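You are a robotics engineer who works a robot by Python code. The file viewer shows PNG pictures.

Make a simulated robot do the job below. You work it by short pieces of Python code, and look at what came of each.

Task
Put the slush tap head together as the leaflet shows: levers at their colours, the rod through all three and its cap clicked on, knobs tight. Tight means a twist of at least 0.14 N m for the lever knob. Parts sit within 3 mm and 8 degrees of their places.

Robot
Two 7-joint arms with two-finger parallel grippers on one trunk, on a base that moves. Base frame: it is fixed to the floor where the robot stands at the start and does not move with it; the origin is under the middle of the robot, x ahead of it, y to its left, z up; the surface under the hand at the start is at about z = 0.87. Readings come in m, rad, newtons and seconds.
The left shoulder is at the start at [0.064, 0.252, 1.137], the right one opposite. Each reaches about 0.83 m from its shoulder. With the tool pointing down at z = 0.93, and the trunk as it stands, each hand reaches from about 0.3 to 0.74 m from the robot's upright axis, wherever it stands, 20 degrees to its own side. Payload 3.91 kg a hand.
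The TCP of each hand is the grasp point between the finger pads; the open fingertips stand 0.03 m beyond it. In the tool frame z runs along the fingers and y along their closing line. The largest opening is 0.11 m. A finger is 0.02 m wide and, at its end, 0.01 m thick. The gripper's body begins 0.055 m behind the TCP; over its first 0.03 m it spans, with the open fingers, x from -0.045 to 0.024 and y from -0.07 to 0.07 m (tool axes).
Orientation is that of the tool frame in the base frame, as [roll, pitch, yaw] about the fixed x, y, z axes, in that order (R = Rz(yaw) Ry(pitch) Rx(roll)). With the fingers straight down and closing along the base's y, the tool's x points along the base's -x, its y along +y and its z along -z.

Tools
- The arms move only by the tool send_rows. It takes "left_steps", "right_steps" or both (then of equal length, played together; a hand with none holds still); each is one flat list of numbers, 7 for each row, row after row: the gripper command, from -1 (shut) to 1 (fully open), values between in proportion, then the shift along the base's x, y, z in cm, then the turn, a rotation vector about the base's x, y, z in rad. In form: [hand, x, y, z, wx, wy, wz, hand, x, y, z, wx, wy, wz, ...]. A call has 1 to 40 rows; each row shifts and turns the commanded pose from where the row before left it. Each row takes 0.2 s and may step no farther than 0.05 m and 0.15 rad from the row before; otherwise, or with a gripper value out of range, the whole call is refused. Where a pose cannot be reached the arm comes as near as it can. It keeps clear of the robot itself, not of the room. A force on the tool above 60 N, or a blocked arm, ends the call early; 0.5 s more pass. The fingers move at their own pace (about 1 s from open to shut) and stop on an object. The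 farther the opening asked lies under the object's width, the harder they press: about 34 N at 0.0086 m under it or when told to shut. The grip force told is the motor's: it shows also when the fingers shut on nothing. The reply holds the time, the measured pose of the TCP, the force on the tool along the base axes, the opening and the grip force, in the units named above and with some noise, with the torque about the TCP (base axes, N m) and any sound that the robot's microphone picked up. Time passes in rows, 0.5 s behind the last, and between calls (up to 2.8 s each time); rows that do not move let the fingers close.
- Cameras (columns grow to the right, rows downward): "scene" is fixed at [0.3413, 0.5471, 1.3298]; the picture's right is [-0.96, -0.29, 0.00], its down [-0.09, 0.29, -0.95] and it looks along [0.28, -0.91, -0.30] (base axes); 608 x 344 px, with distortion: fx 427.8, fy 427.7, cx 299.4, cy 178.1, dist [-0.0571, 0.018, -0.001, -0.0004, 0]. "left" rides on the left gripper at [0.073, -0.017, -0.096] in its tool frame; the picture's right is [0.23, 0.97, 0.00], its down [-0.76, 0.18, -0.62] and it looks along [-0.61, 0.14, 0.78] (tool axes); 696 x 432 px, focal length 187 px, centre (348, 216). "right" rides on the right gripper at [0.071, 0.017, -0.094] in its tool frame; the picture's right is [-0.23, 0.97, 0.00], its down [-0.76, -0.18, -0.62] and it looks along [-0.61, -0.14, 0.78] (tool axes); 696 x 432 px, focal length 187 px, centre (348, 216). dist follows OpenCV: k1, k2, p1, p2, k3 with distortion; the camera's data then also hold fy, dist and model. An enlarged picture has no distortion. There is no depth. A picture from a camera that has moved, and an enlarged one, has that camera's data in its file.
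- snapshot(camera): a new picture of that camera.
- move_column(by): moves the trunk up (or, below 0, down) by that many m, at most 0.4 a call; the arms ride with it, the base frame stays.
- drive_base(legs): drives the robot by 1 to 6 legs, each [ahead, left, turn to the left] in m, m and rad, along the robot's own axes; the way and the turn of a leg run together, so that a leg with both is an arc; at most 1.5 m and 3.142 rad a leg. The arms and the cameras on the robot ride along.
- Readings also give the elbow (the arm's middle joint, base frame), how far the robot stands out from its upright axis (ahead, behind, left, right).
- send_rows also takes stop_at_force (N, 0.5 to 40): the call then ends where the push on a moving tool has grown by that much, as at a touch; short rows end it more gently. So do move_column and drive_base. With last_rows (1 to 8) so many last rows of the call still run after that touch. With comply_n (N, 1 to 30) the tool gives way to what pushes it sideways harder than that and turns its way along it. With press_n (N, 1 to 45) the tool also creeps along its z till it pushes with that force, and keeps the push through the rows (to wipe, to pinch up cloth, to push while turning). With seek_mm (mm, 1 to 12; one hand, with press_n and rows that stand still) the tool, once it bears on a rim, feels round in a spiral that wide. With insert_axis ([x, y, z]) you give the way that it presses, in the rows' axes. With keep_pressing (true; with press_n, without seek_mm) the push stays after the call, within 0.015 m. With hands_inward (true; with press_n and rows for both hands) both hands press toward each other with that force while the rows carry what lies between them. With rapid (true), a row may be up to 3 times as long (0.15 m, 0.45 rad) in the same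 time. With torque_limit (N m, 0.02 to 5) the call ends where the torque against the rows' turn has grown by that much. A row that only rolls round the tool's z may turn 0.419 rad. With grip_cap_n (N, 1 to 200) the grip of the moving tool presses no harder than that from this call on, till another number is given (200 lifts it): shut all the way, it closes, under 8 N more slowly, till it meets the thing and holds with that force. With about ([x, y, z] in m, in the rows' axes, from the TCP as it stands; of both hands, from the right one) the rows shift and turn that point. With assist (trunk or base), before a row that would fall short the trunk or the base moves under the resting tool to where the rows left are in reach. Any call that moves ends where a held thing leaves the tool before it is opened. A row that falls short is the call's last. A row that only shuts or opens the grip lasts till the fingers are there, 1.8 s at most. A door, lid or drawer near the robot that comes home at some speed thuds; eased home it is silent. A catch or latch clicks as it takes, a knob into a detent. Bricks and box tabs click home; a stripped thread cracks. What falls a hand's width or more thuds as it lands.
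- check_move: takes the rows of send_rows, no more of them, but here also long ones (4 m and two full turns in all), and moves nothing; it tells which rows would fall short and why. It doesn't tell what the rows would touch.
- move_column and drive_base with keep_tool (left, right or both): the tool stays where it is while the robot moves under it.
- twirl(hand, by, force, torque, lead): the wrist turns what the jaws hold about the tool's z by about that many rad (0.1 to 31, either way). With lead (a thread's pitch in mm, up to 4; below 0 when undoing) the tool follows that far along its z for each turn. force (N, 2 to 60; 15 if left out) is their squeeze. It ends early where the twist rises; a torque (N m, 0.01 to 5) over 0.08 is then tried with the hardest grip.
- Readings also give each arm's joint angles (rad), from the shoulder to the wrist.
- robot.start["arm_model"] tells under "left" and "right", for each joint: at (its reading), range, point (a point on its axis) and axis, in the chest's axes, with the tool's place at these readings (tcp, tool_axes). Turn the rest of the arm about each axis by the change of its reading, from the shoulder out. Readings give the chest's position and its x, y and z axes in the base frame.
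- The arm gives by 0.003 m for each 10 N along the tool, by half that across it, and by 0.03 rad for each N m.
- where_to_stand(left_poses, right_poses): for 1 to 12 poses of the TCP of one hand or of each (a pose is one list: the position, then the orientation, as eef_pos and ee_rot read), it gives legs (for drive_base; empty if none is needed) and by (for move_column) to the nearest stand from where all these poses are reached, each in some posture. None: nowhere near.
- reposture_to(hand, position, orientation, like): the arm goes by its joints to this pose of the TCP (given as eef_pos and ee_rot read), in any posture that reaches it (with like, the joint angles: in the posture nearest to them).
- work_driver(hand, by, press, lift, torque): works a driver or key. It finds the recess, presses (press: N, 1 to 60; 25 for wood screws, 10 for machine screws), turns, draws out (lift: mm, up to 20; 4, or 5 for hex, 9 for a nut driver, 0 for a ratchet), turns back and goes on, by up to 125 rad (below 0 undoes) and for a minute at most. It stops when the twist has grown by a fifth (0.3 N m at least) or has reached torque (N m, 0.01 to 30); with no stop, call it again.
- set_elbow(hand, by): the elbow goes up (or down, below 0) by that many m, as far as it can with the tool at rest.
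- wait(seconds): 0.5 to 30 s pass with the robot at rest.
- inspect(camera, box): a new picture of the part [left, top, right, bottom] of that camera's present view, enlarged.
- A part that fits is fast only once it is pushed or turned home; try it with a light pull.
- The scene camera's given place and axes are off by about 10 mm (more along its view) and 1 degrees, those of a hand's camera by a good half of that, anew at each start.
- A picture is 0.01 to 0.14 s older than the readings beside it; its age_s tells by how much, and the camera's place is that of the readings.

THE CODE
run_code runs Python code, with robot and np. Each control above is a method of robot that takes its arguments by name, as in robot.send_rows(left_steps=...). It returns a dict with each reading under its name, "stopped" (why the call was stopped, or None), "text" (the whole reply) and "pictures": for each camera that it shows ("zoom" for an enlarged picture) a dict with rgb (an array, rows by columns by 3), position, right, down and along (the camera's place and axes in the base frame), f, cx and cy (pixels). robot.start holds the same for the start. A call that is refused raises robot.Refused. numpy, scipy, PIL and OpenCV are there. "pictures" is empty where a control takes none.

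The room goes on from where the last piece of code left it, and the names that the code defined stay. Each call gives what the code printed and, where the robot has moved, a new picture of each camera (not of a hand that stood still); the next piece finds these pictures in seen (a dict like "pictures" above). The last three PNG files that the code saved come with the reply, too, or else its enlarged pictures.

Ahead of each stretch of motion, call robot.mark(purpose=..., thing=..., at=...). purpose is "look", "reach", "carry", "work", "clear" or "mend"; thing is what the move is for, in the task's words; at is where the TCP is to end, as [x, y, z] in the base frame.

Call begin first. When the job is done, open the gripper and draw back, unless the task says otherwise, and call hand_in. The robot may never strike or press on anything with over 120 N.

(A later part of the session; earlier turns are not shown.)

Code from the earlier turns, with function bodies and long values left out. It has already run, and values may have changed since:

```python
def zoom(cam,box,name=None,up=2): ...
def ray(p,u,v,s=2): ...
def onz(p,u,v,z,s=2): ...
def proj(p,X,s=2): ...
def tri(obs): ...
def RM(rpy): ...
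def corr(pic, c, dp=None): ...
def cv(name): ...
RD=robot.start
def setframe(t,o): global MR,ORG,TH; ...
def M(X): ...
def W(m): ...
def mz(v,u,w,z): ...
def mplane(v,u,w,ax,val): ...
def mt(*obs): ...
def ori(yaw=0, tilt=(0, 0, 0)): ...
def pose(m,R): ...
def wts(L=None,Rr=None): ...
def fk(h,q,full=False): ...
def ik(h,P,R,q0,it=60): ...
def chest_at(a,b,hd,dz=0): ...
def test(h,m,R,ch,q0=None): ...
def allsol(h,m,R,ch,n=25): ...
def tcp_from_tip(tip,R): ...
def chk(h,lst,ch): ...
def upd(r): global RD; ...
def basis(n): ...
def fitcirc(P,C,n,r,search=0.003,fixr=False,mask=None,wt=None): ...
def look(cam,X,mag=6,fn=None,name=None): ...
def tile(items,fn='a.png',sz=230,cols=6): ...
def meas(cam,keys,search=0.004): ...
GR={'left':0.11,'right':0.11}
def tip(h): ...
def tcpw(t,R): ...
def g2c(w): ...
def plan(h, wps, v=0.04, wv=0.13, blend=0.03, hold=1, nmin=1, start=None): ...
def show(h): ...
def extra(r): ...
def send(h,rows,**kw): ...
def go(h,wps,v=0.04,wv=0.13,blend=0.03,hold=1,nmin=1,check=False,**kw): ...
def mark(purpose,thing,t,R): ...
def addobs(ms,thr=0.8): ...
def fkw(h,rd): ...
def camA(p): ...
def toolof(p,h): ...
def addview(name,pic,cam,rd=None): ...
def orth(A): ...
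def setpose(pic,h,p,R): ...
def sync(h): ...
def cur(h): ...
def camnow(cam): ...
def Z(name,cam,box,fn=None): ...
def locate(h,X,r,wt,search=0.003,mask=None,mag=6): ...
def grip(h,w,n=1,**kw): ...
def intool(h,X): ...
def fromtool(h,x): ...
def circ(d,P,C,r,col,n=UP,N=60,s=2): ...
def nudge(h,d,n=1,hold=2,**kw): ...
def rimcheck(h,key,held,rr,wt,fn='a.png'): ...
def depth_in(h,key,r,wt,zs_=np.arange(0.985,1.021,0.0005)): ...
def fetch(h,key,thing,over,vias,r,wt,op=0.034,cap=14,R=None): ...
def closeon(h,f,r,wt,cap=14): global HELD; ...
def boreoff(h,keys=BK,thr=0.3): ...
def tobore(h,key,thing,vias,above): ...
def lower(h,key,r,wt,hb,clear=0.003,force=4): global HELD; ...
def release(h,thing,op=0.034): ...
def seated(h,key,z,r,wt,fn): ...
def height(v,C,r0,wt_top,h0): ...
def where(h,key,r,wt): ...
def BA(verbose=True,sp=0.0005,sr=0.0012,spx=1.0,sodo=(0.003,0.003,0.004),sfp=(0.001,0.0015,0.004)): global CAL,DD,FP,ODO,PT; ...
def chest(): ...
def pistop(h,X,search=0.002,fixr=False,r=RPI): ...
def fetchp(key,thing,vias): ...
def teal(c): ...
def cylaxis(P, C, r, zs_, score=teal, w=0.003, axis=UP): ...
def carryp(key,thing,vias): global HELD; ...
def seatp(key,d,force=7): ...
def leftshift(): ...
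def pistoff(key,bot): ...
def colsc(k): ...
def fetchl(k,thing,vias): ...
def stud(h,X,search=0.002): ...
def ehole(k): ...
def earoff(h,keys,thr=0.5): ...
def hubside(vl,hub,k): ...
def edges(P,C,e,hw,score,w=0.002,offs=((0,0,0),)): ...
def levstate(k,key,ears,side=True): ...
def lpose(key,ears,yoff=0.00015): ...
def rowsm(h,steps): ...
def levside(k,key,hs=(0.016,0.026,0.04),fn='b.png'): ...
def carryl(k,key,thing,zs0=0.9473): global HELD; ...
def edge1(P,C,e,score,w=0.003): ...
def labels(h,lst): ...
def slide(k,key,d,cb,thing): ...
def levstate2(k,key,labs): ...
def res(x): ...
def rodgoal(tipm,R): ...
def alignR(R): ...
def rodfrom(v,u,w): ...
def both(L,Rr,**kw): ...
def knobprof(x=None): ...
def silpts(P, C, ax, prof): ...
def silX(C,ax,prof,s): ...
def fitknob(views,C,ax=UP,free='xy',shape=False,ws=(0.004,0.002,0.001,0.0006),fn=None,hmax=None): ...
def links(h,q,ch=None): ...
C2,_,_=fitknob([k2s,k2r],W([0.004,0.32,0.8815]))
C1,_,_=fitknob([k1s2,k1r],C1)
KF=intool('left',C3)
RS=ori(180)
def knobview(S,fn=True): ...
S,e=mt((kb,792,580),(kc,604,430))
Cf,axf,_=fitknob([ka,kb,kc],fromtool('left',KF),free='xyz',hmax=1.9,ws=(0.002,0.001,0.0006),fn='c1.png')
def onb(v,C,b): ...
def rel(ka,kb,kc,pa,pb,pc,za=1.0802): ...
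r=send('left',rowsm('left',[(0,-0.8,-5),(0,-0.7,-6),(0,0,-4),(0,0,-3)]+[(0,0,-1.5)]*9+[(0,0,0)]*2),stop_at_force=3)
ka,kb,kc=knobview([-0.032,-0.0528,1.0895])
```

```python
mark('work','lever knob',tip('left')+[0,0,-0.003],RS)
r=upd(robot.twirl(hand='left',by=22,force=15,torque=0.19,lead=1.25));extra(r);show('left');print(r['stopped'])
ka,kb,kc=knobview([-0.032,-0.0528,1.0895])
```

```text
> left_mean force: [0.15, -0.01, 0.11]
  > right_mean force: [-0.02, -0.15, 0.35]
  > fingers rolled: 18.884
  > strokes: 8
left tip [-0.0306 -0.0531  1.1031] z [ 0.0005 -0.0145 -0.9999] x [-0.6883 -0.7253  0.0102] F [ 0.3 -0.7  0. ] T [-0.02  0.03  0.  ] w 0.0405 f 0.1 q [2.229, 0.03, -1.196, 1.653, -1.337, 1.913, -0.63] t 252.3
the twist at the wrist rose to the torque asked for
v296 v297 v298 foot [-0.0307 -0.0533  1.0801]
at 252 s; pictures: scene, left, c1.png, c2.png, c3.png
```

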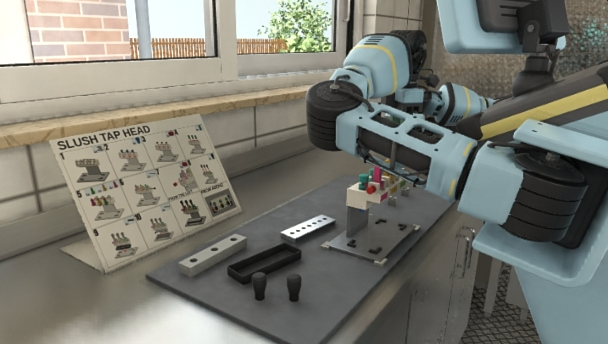

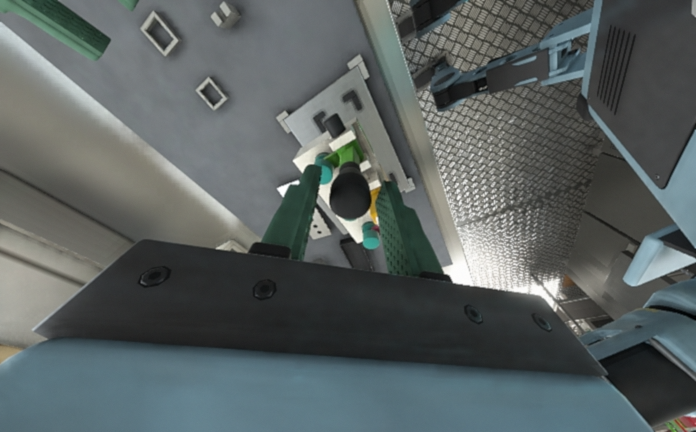

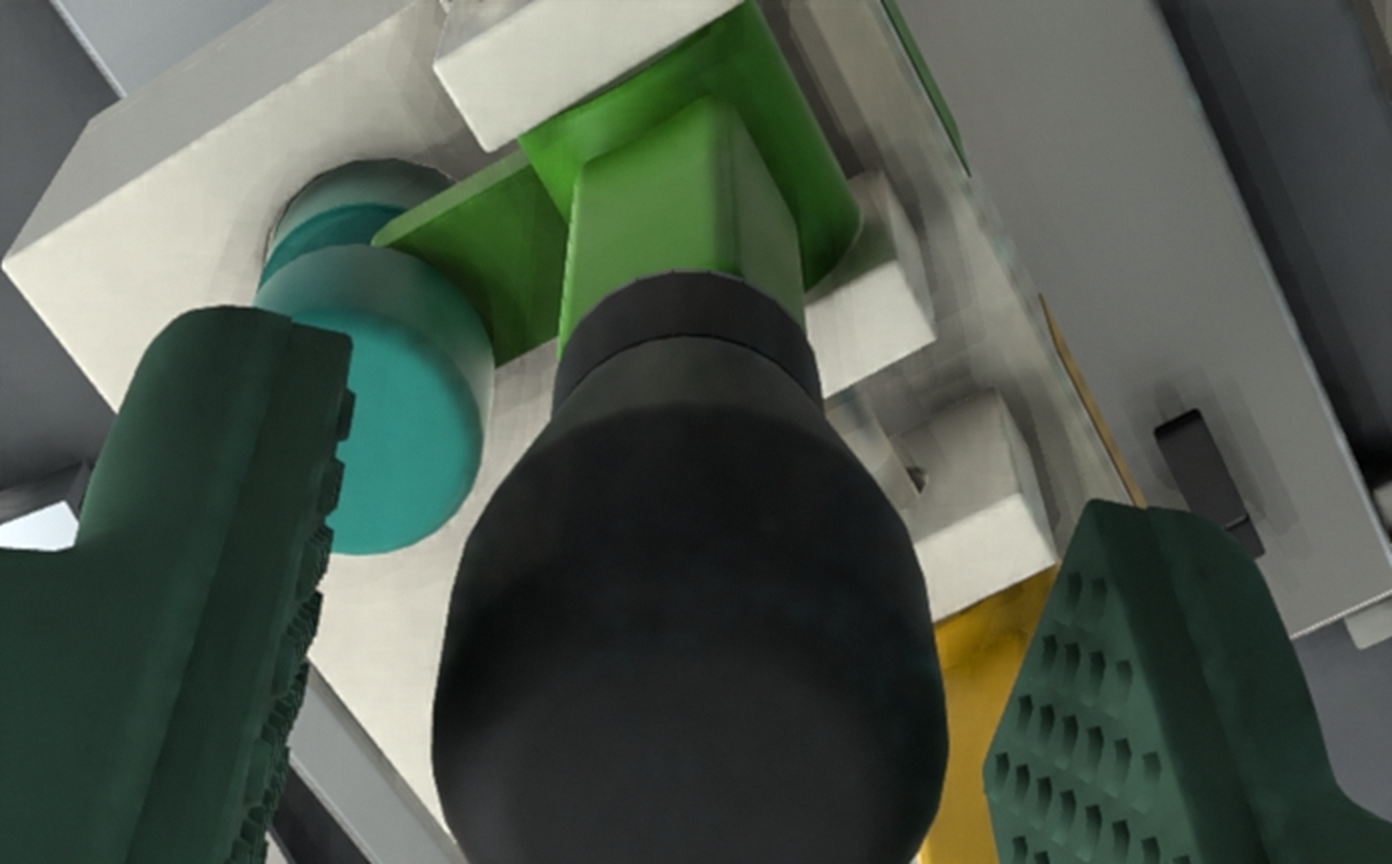

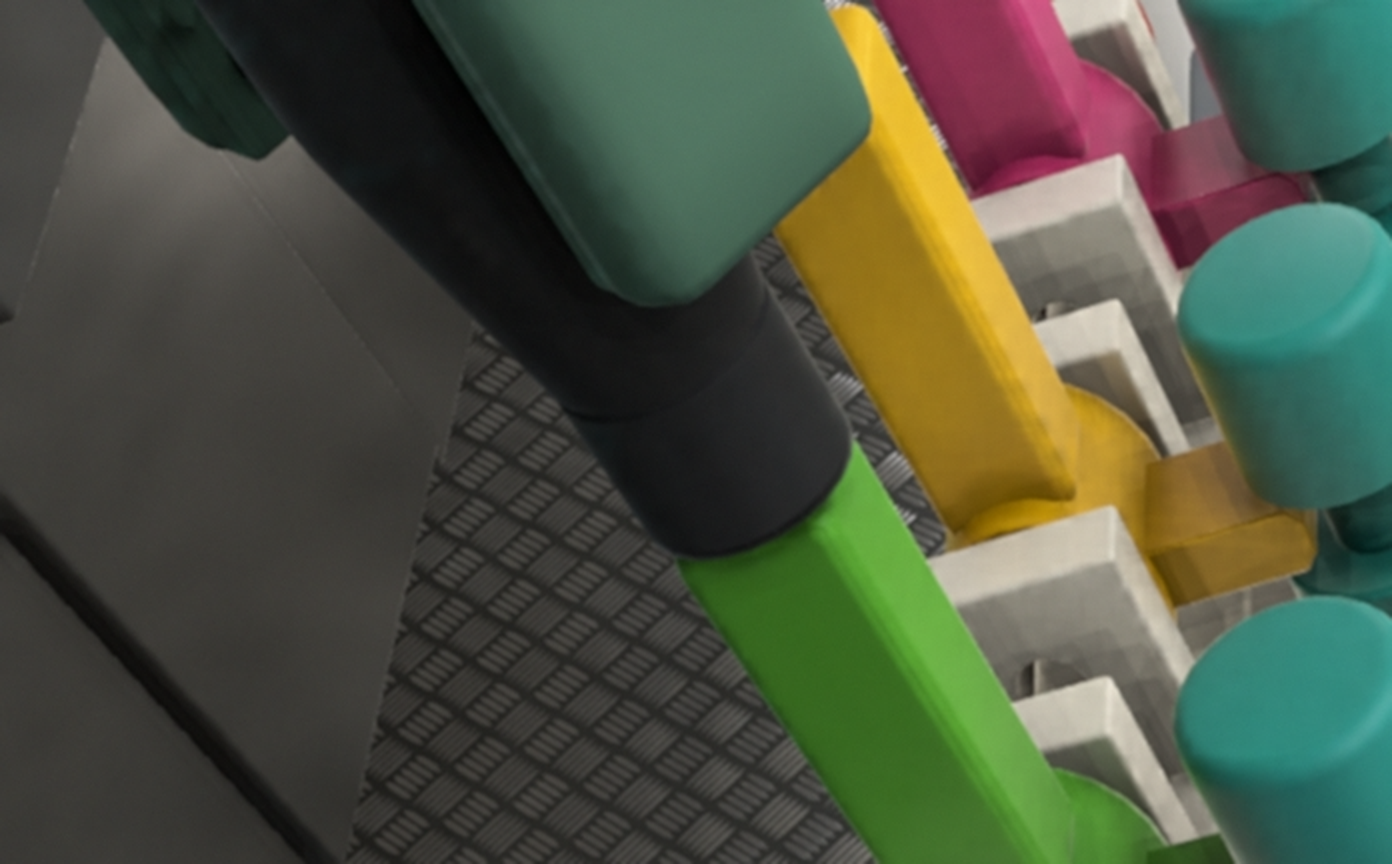

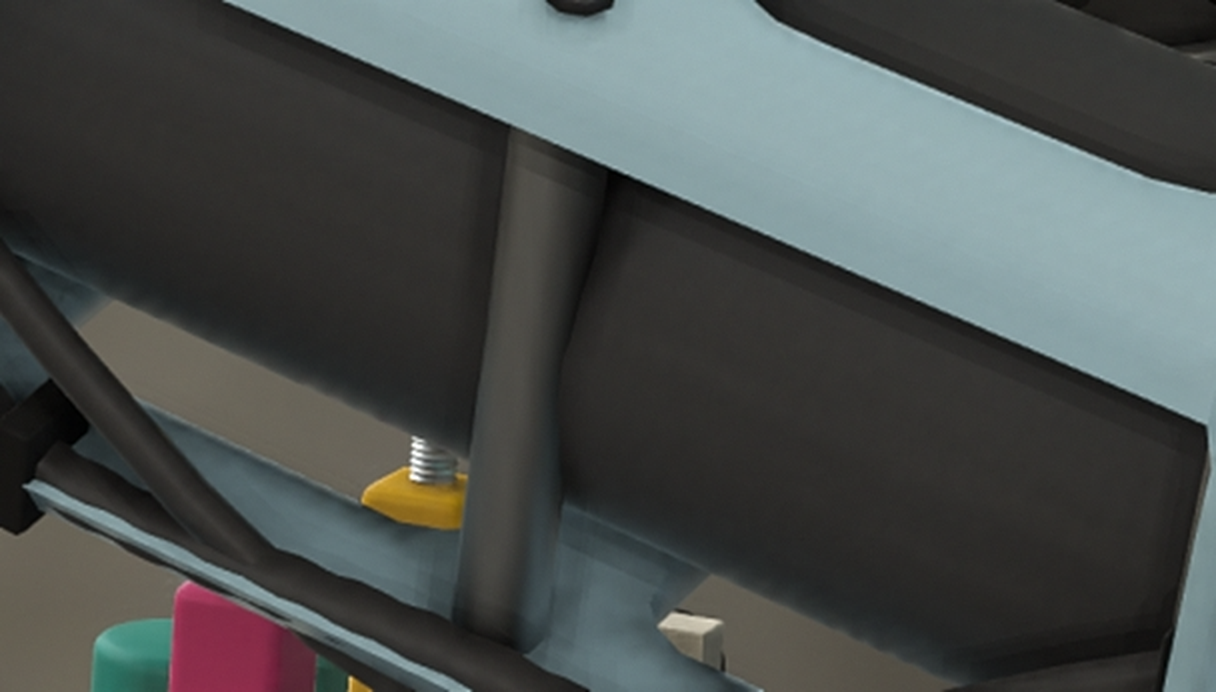

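```python
GR['left']=0.0405
K2t=np.r_[M(C2)[:2],0.9085];RK=ori(60)
t0=tip('left')
wl=[(t0+[0,0,0.035],None,0.042),(t0+[0.003,0.03,0.055],ori(48),0.046),([-0.015,0.17,1.13],ori(55),0.046),(K2t+[0,0,0.085],RK,0.046),(K2t+[0,0,0.04],RK,0.046)]
c=go('left',wl,check=True,blend=0.02)
mark('reach','lever knob',K2t+[0,0,0.04],RK)
go('left',wl,hold=2,blend=0.02)
v=look('left',W(K2t),5)
C2b,_,_=fitknob([v],C2,ws=(0.003,0.002,0.001,0.0006),fn='c1.png')
v1=look('left',C1+[0,0,0.024],5)
if v1: C1b,_,_=fitknob([v1],C1,ws=(0.003,0.002,0.001,0.0006))
vr=look('right',W([-0.032,0,1.09]),4,'c2.png')
trl1=look('left',W([0.118,0.255,0.895]),2.5,'c3.png');print(trl1)
```

```text
16 rows; every row is in reach
  > left_mean force: [-0.02, 0.16, -0.15]
  > right_mean force: [-0.35, -0.01, -0.22]
  > left joints allow a turn about the tool's z of: [1.745, -4.014]
left tip [0.0017 0.3194 0.9501] z [-0.0035  0.0039 -1.    ] x [-0.4983 -0.867  -0.0016] F [-0.6 -0.3 -0.8] T [0.04 0.   0.03] w 0.0457 f 0.0 q [2.173, 1.192, -1.632, 2.15, -1.489, 1.604, -1.136] t 256.0
 knob foot [0.0023 0.3197 0.8815] axis [0. 0. 1.] kp  inl 0.94
 knob foot [0.0564 0.3528 0.8815] axis [0. 0. 1.] kp  inl 0.68
v302
at 256 s; pictures: scene, left, c1.png, c2.png, c3.png
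```

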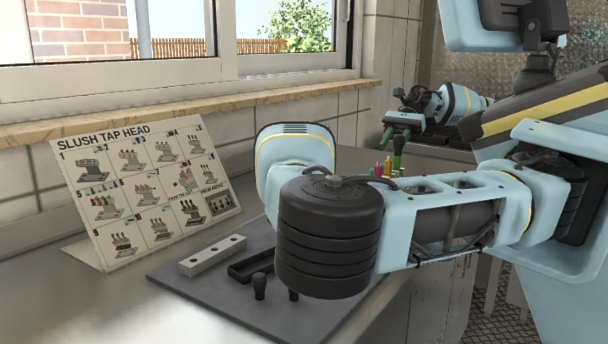

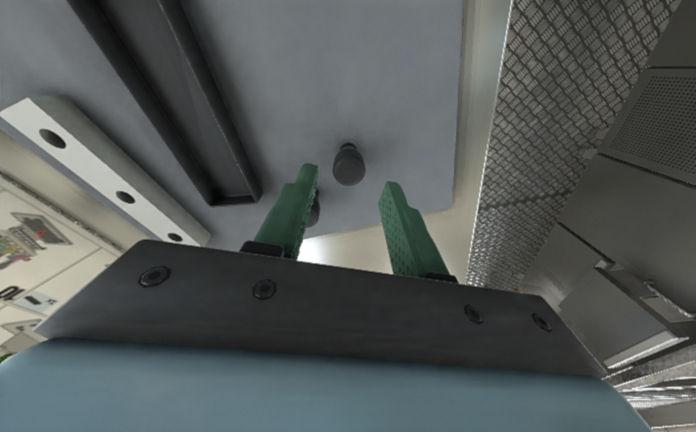

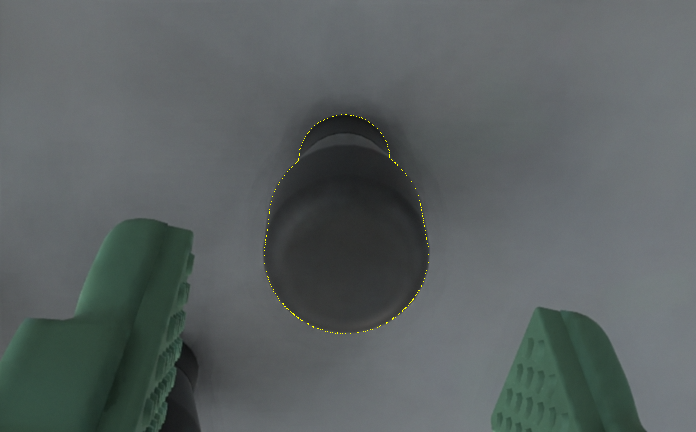

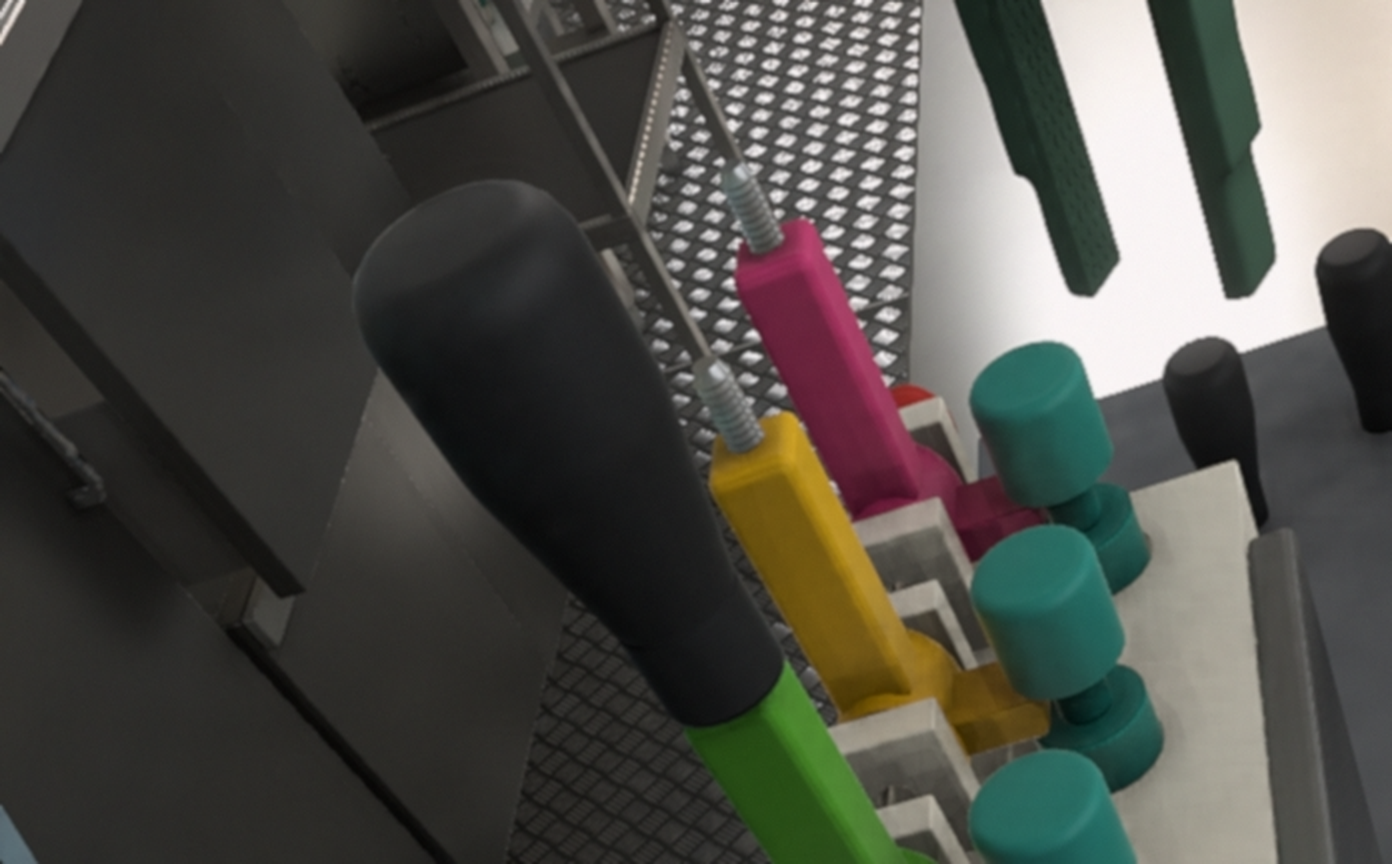

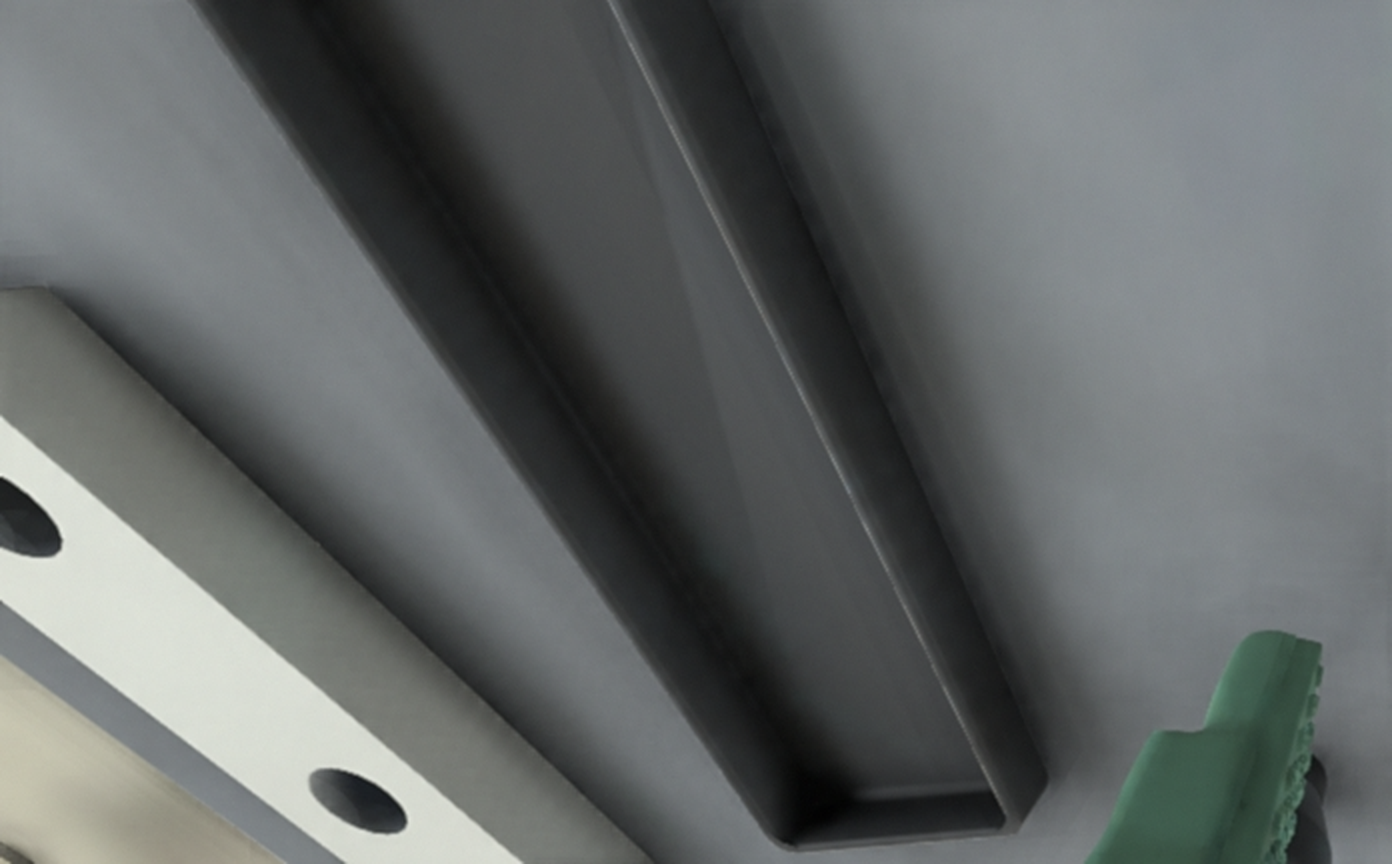

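```python
def takeknob(Kt,RK):
    global KF
    mark('reach','lever knob',Kt,RK)
    go('left',[(Kt+[0,0,0.02],RK,0.044),(Kt,RK,0.038)],v=0.02,hold=1)
    r=grip('left',0.0,1)
    v=look('left',W(Kt),5)
    C,_,_=fitknob([v],W([Kt[0],Kt[1],0.8817]),ws=(0.002,0.001,0.0006));KF=intool('left',C);print('KF',KF)
    return 0.023<RD['left_grip_width']<0.028
def tostud(Kt,S):
    tg=np.array([S[0],S[1],1.0895+0.023+KF[2]-0.03])
    wl=[(Kt+[0,0,0.07],RK),([-0.015,0.20,1.10],ori(110)),([-0.03,S[1]+0.06,tg[2]+0.025],ori(165)),(tg+[0,0,0.018],RS),(tg,RS)]
    c=go('left',wl,check=True,blend=0.02)
    assert 'every row' in c['text']
    mark('carry','lever knob',tg,RS)
    go('left',wl,hold=3,blend=0.02)
K2t=np.r_[M(C2b)[:2],0.9080]
if takeknob(K2t,RK):
    tostud(K2t,[-0.032,0.0018])
    ka,kb,kc=knobview([-0.032,0.0018,1.0895])
```

```text
> left joints allow a turn about the tool's z of: [1.745, -4.014]
left tip [0.0029 0.3195 0.9084] z [-0.0023 -0.002  -1.    ] x [-0.4986 -0.8668  0.0029] F [ 0.2  0.8 -0.3] T [0.01 0.01 0.02] w 0.0378 f 0.2 q [2.082, 1.194, -1.665, 2.15, -1.58, 1.52, -1.138] t 257.2
  > left_mean force: [0.16, -0.28, -0.2]
  > right_mean force: [-0.18, -0.37, -0.16]
  > left joints allow a turn about the tool's z of: [1.745, -4.014]
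left tip [0.0018 0.3194 0.9077] z [ 0.0032 -0.0092 -1.    ] x [-0.4993 -0.8664  0.0063] F [ 0.3 -0.2  0.9] T [0. 0. 0.] w 0.025 f 33.8 q [2.08, 1.201, -1.663, 2.155, -1.58, 1.511, -1.138] t 257.7
 knob foot [0.0019 0.3196 0.8817] axis [0. 0. 1.] kp  inl 0.55
KF [-0.0004  0.0003  0.056 ]
21 rows; every row is in reach
  > left_mean force: [0.09, -0.03, -0.18]
  > right_mean force: [0.07, -0.27, -0.05]
  > left joints allow a turn about the tool's z of: [4.712, -1.745]
left tip [-0.0325  0.0009  1.1387] z [-0.0019 -0.0022 -1.    ] x [ 1.      0.0042 -0.002 ] F [ 0.3 -0.  -0.5] T [-0.05 -0.02  0.  ] w 0.0249 f 34.3 q [2.712, 0.243, -1.639, 1.726, -0.909, 1.567, 1.464] t 262.6
v304 v305 v306 foot [-0.0329  0.0006  1.1127]
at 263 s; pictures: scene, left, c1.png, c2.png, c3.png
```

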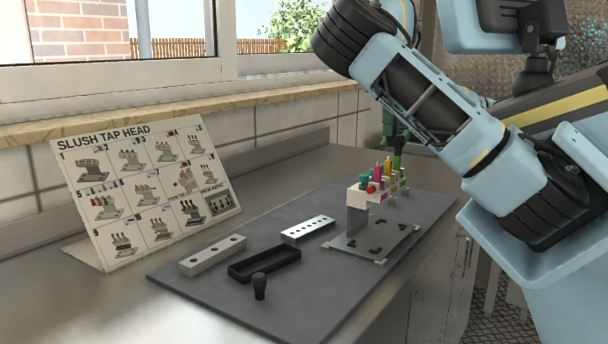

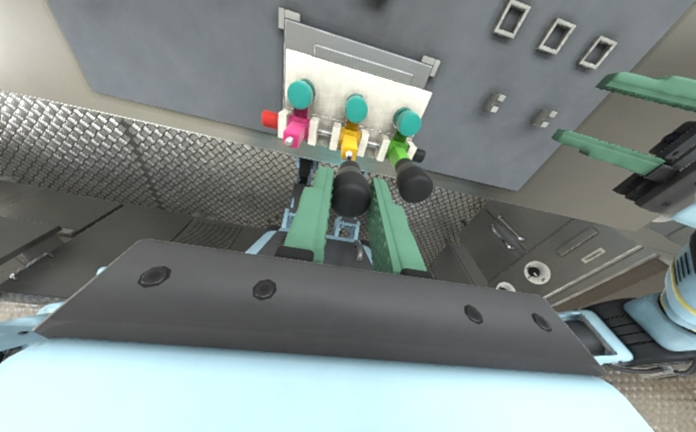

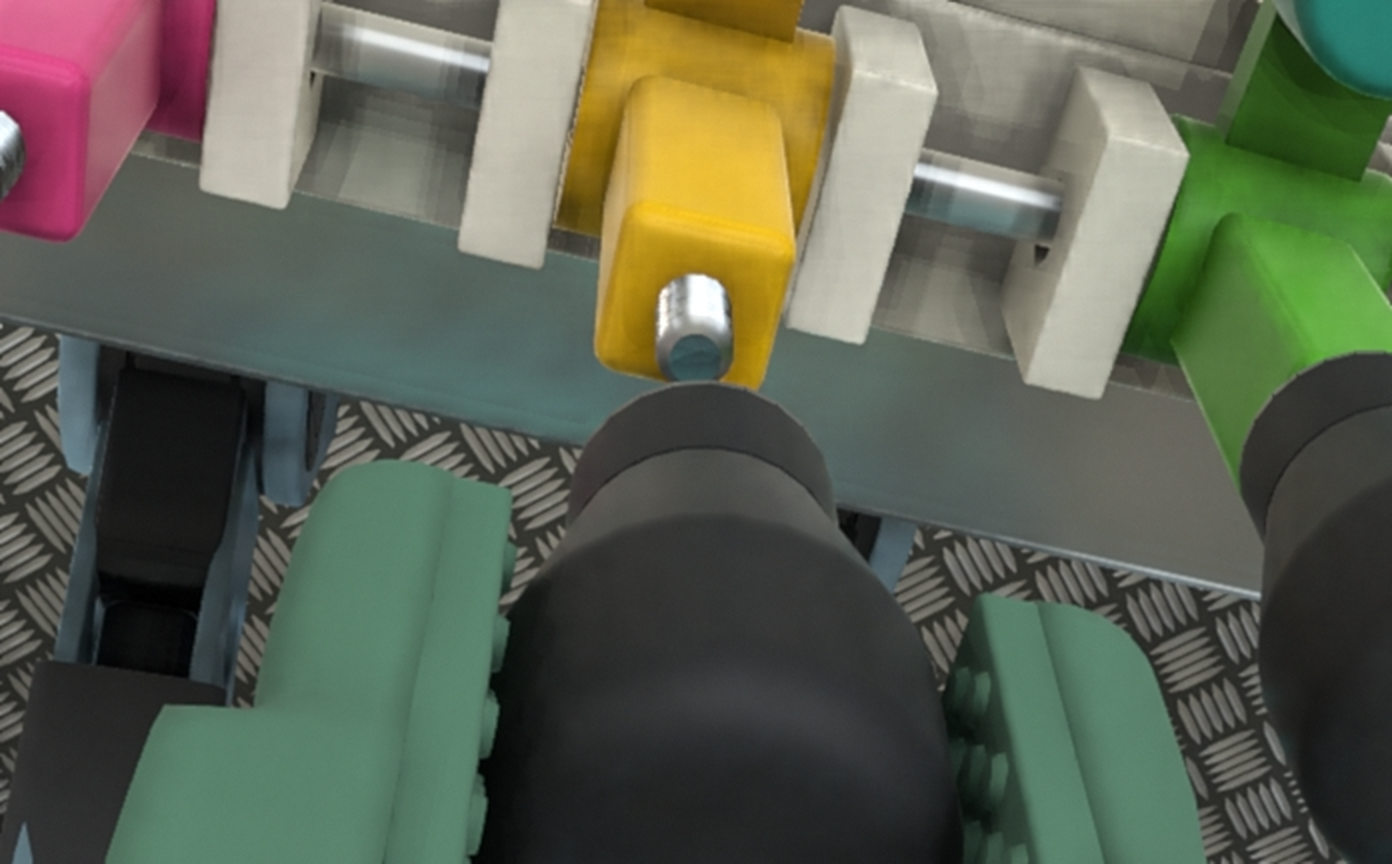

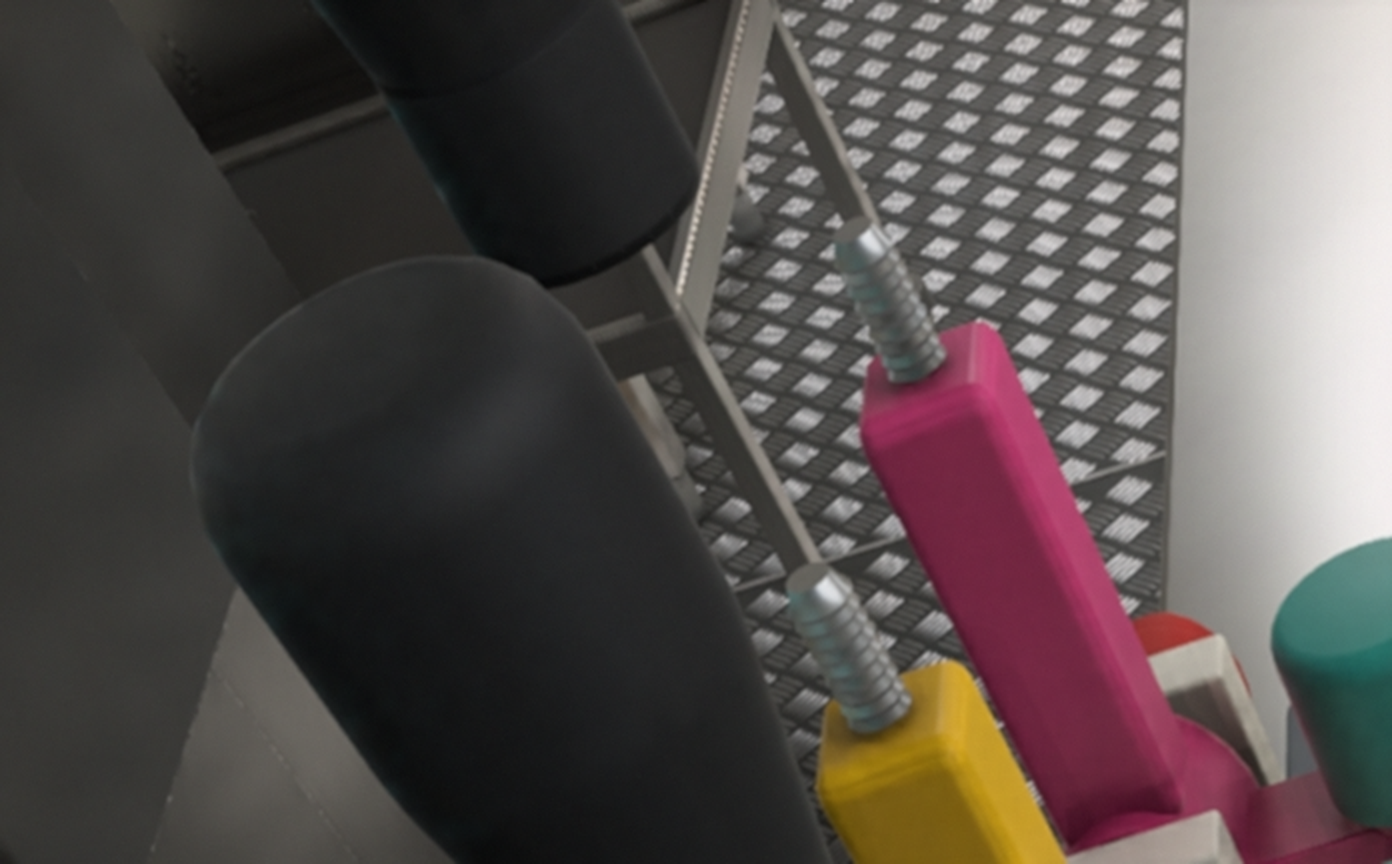

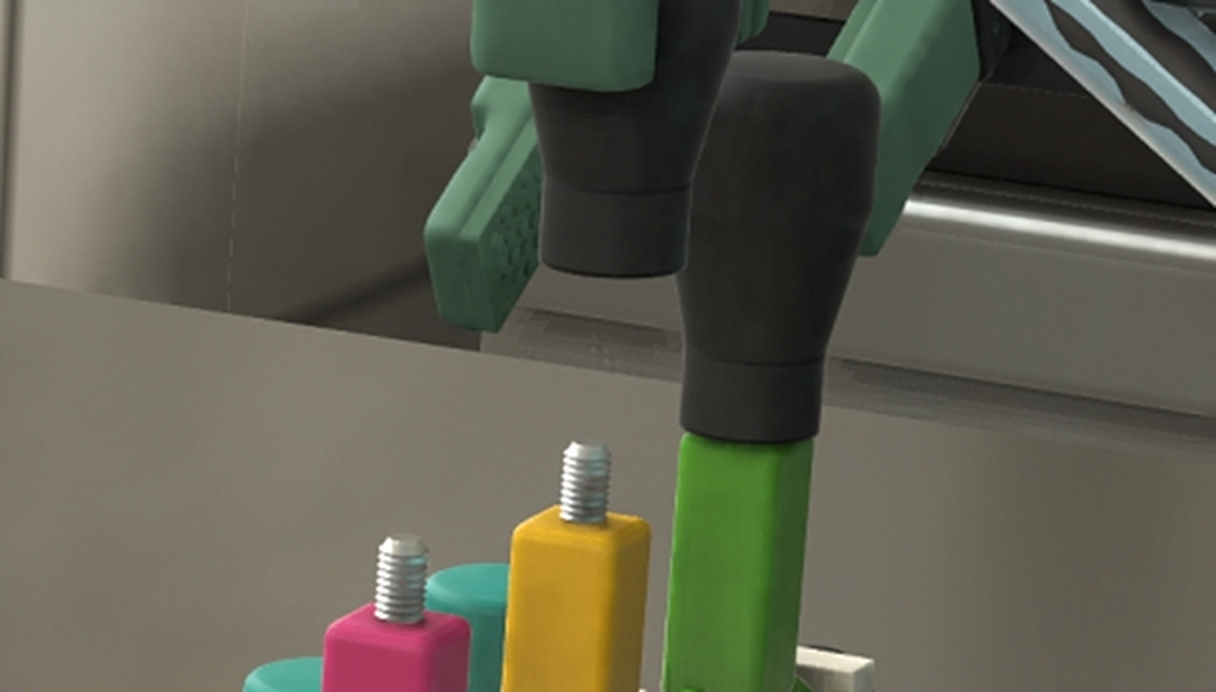

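```python
rel(ka,kb,kc,(694,358),(809,577),(587,445),za=1.0895)
```

```text
knob foot [-0.0331  0.0008  1.1127] axis [0. 0. 1.] kp  inl 0.73
left: foot [-0.0331  0.0008  1.1127] stud [-0.0317  0.0015  1.0895] d mm [  1.5   0.7 -23.2]
 knob foot [-0.0322  0.0045  1.1127] axis [0. 0. 1.] kp  inl 0.76
right foot [-0.0309  0.0008  1.1139] stud [-0.0301  0.0015  1.0908] d mm [  0.8   0.7 -23.1]
 knob foot [-0.0335  0.0037  1.1127] axis [0. 0. 1.] kp  inl 0.73
scene foot [-0.0324  0.0008  1.112 ] stud [-0.0316  0.0015  1.0887] d mm [  0.7   0.7 -23.4]
at 263 s; pictures: none, as the robot has not moved
```

```python
mark('carry','lever knob',[-0.0316,0.0016,1.109],RS)
r=send('left',rowsm('left',[(0.25,0.2,-6),(0.2,0.2,-7),(0,0,-5),(0,0,-3)]+[(0,0,-1.5)]*8+[(0,0,0)]*2),stop_at_force=3)
print(r['stopped']);print('foot',M(fromtool('left',KF)))
ka,kb,kc=knobview([-0.032,0.0018,1.0895])
```

```text
> left joints allow a turn about the tool's z of: [4.712, -1.745]
  > stopped in row 12 (left hand): the force on the tool changed by as much as was asked; the commanded pose now lies on the row's line, as far along as the tool got
left tip [-0.0313  0.0024  1.1091] z [-0.0012 -0.0023 -1.    ] x [ 1.      0.0046 -0.0013] F [ 0.9 -0.3  0.5] T [-0.02 -0.02 -0.02] w 0.0249 f 34.2 q [2.674, 0.248, -1.669, 1.787, -0.955, 1.51, 1.492] t 265.6
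stopped in row 12 (left hand): the force on the tool changed by as much as was asked; the commanded pose now lies on the row's line, as far along as the tool got
foot [-0.0318  0.002   1.0831]
v307 v308 v309 foot [-0.0318  0.002   1.0831]
at 266 s; pictures: scene, left, c1.png, c2.png, c3.png
```

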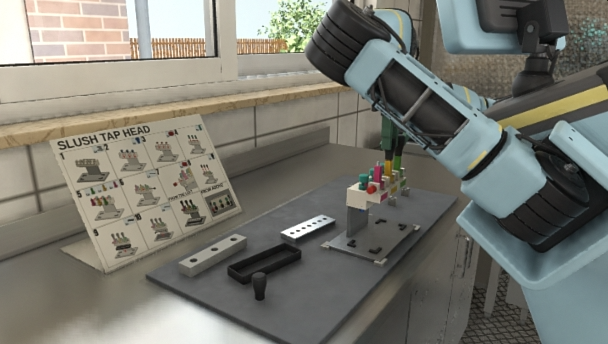

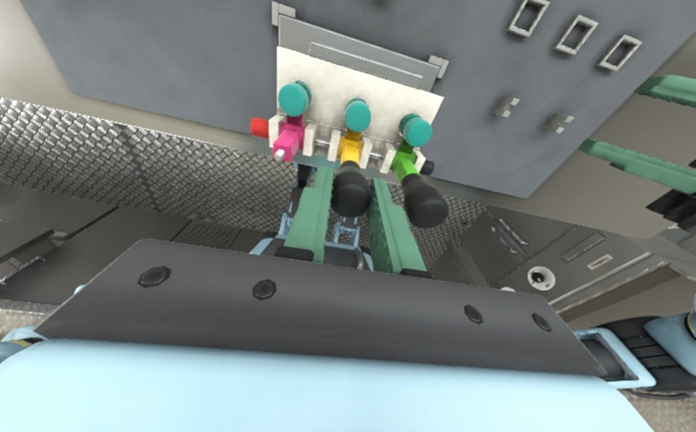

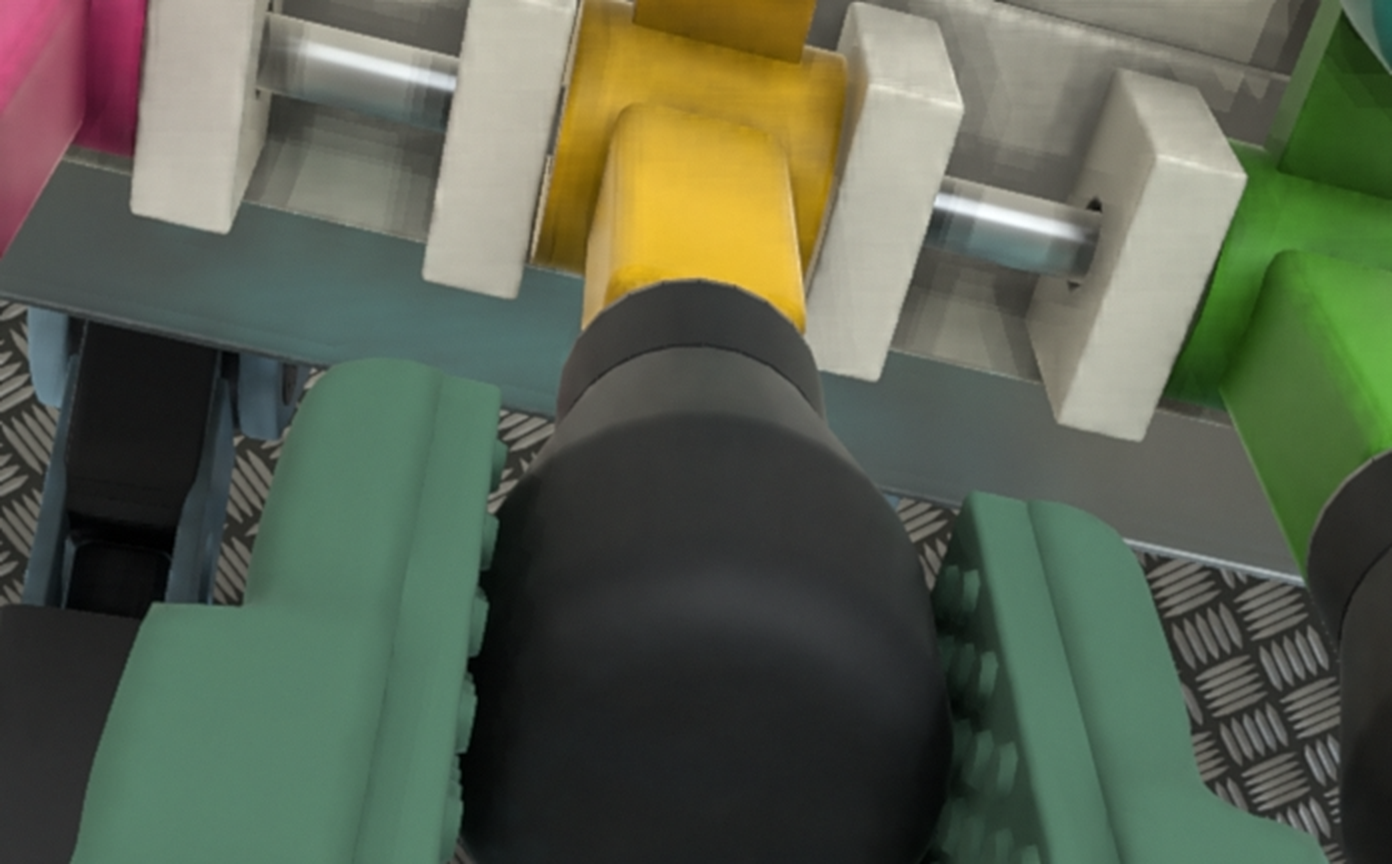

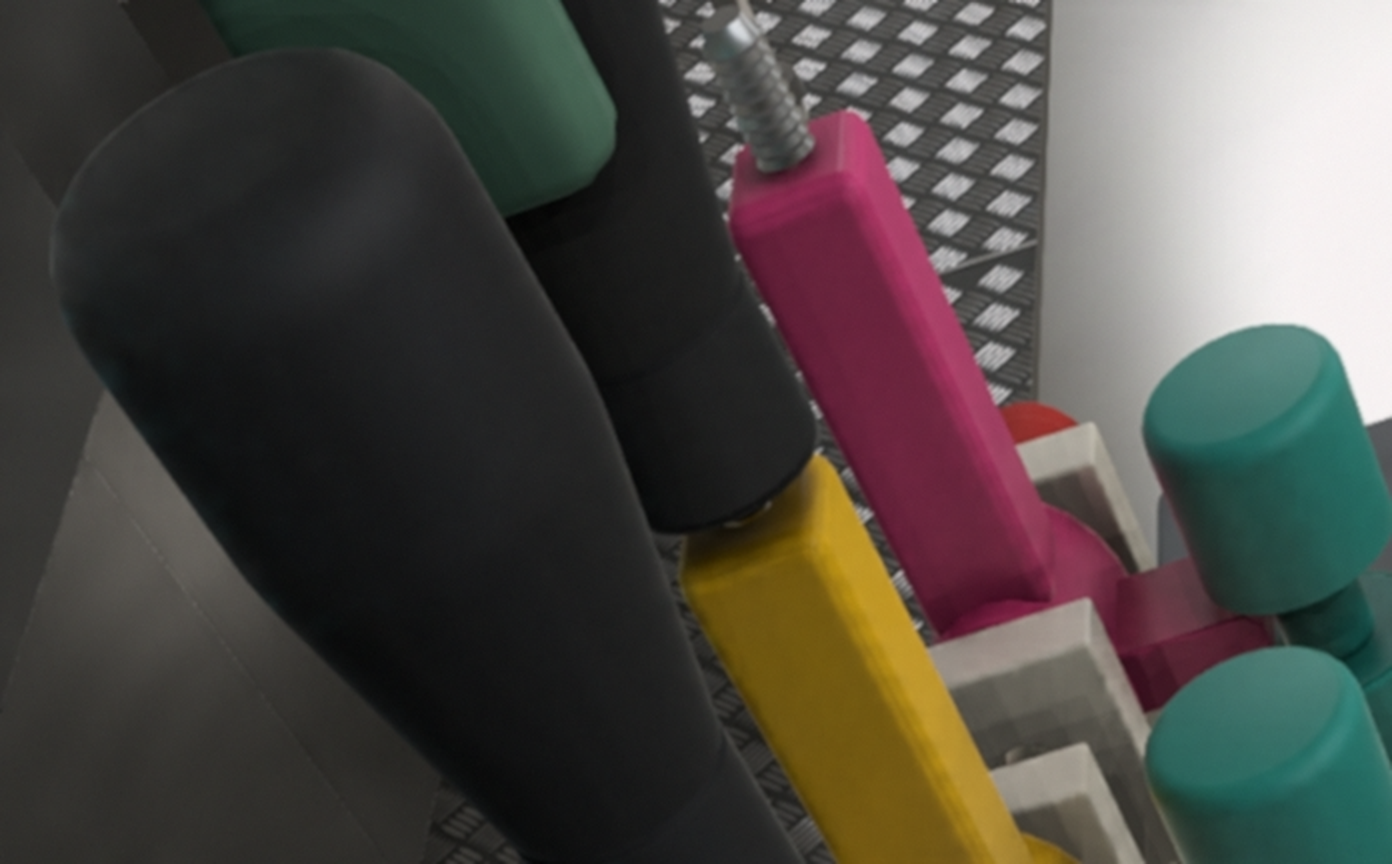

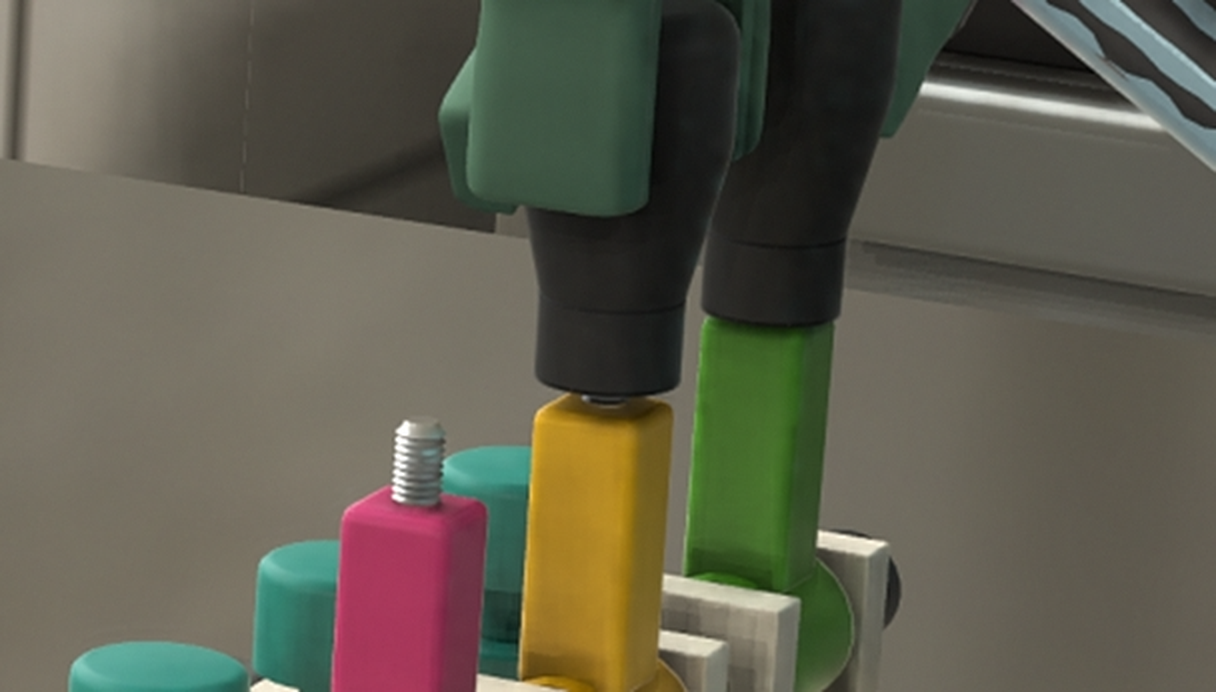

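```python
mark('work','lever knob',tip('left')+[0,0,-0.003],RS)
r=upd(robot.twirl(hand='left',by=24,force=15,torque=0.19,lead=1.0));extra(r);show('left');print(r['stopped'])
ka,kb,kc=knobview([-0.032,0.0018,1.0895])
```

```text
> left_mean force: [-0.01, 0.12, 0.05]
  > right_mean force: [0.16, 0.05, -0.13]
  > fingers rolled: 18.884
  > strokes: 8
left tip [-0.0311  0.0009  1.1072] z [-0.0051 -0.0172 -0.9998] x [-0.7361 -0.6767  0.0154] F [ 0.1 -0.8  0.6] T [ 0.    0.03 -0.01] w 0.0395 f 0.0 q [2.232, 0.195, -1.185, 1.792, -1.271, 1.913, -0.707] t 331.6
the twist at the wrist rose to the torque asked for
v310 v311 v312 foot [-0.0311  0.0009  1.0812]
at 332 s; pictures: scene, left, c1.png, c2.png, c3.png
```

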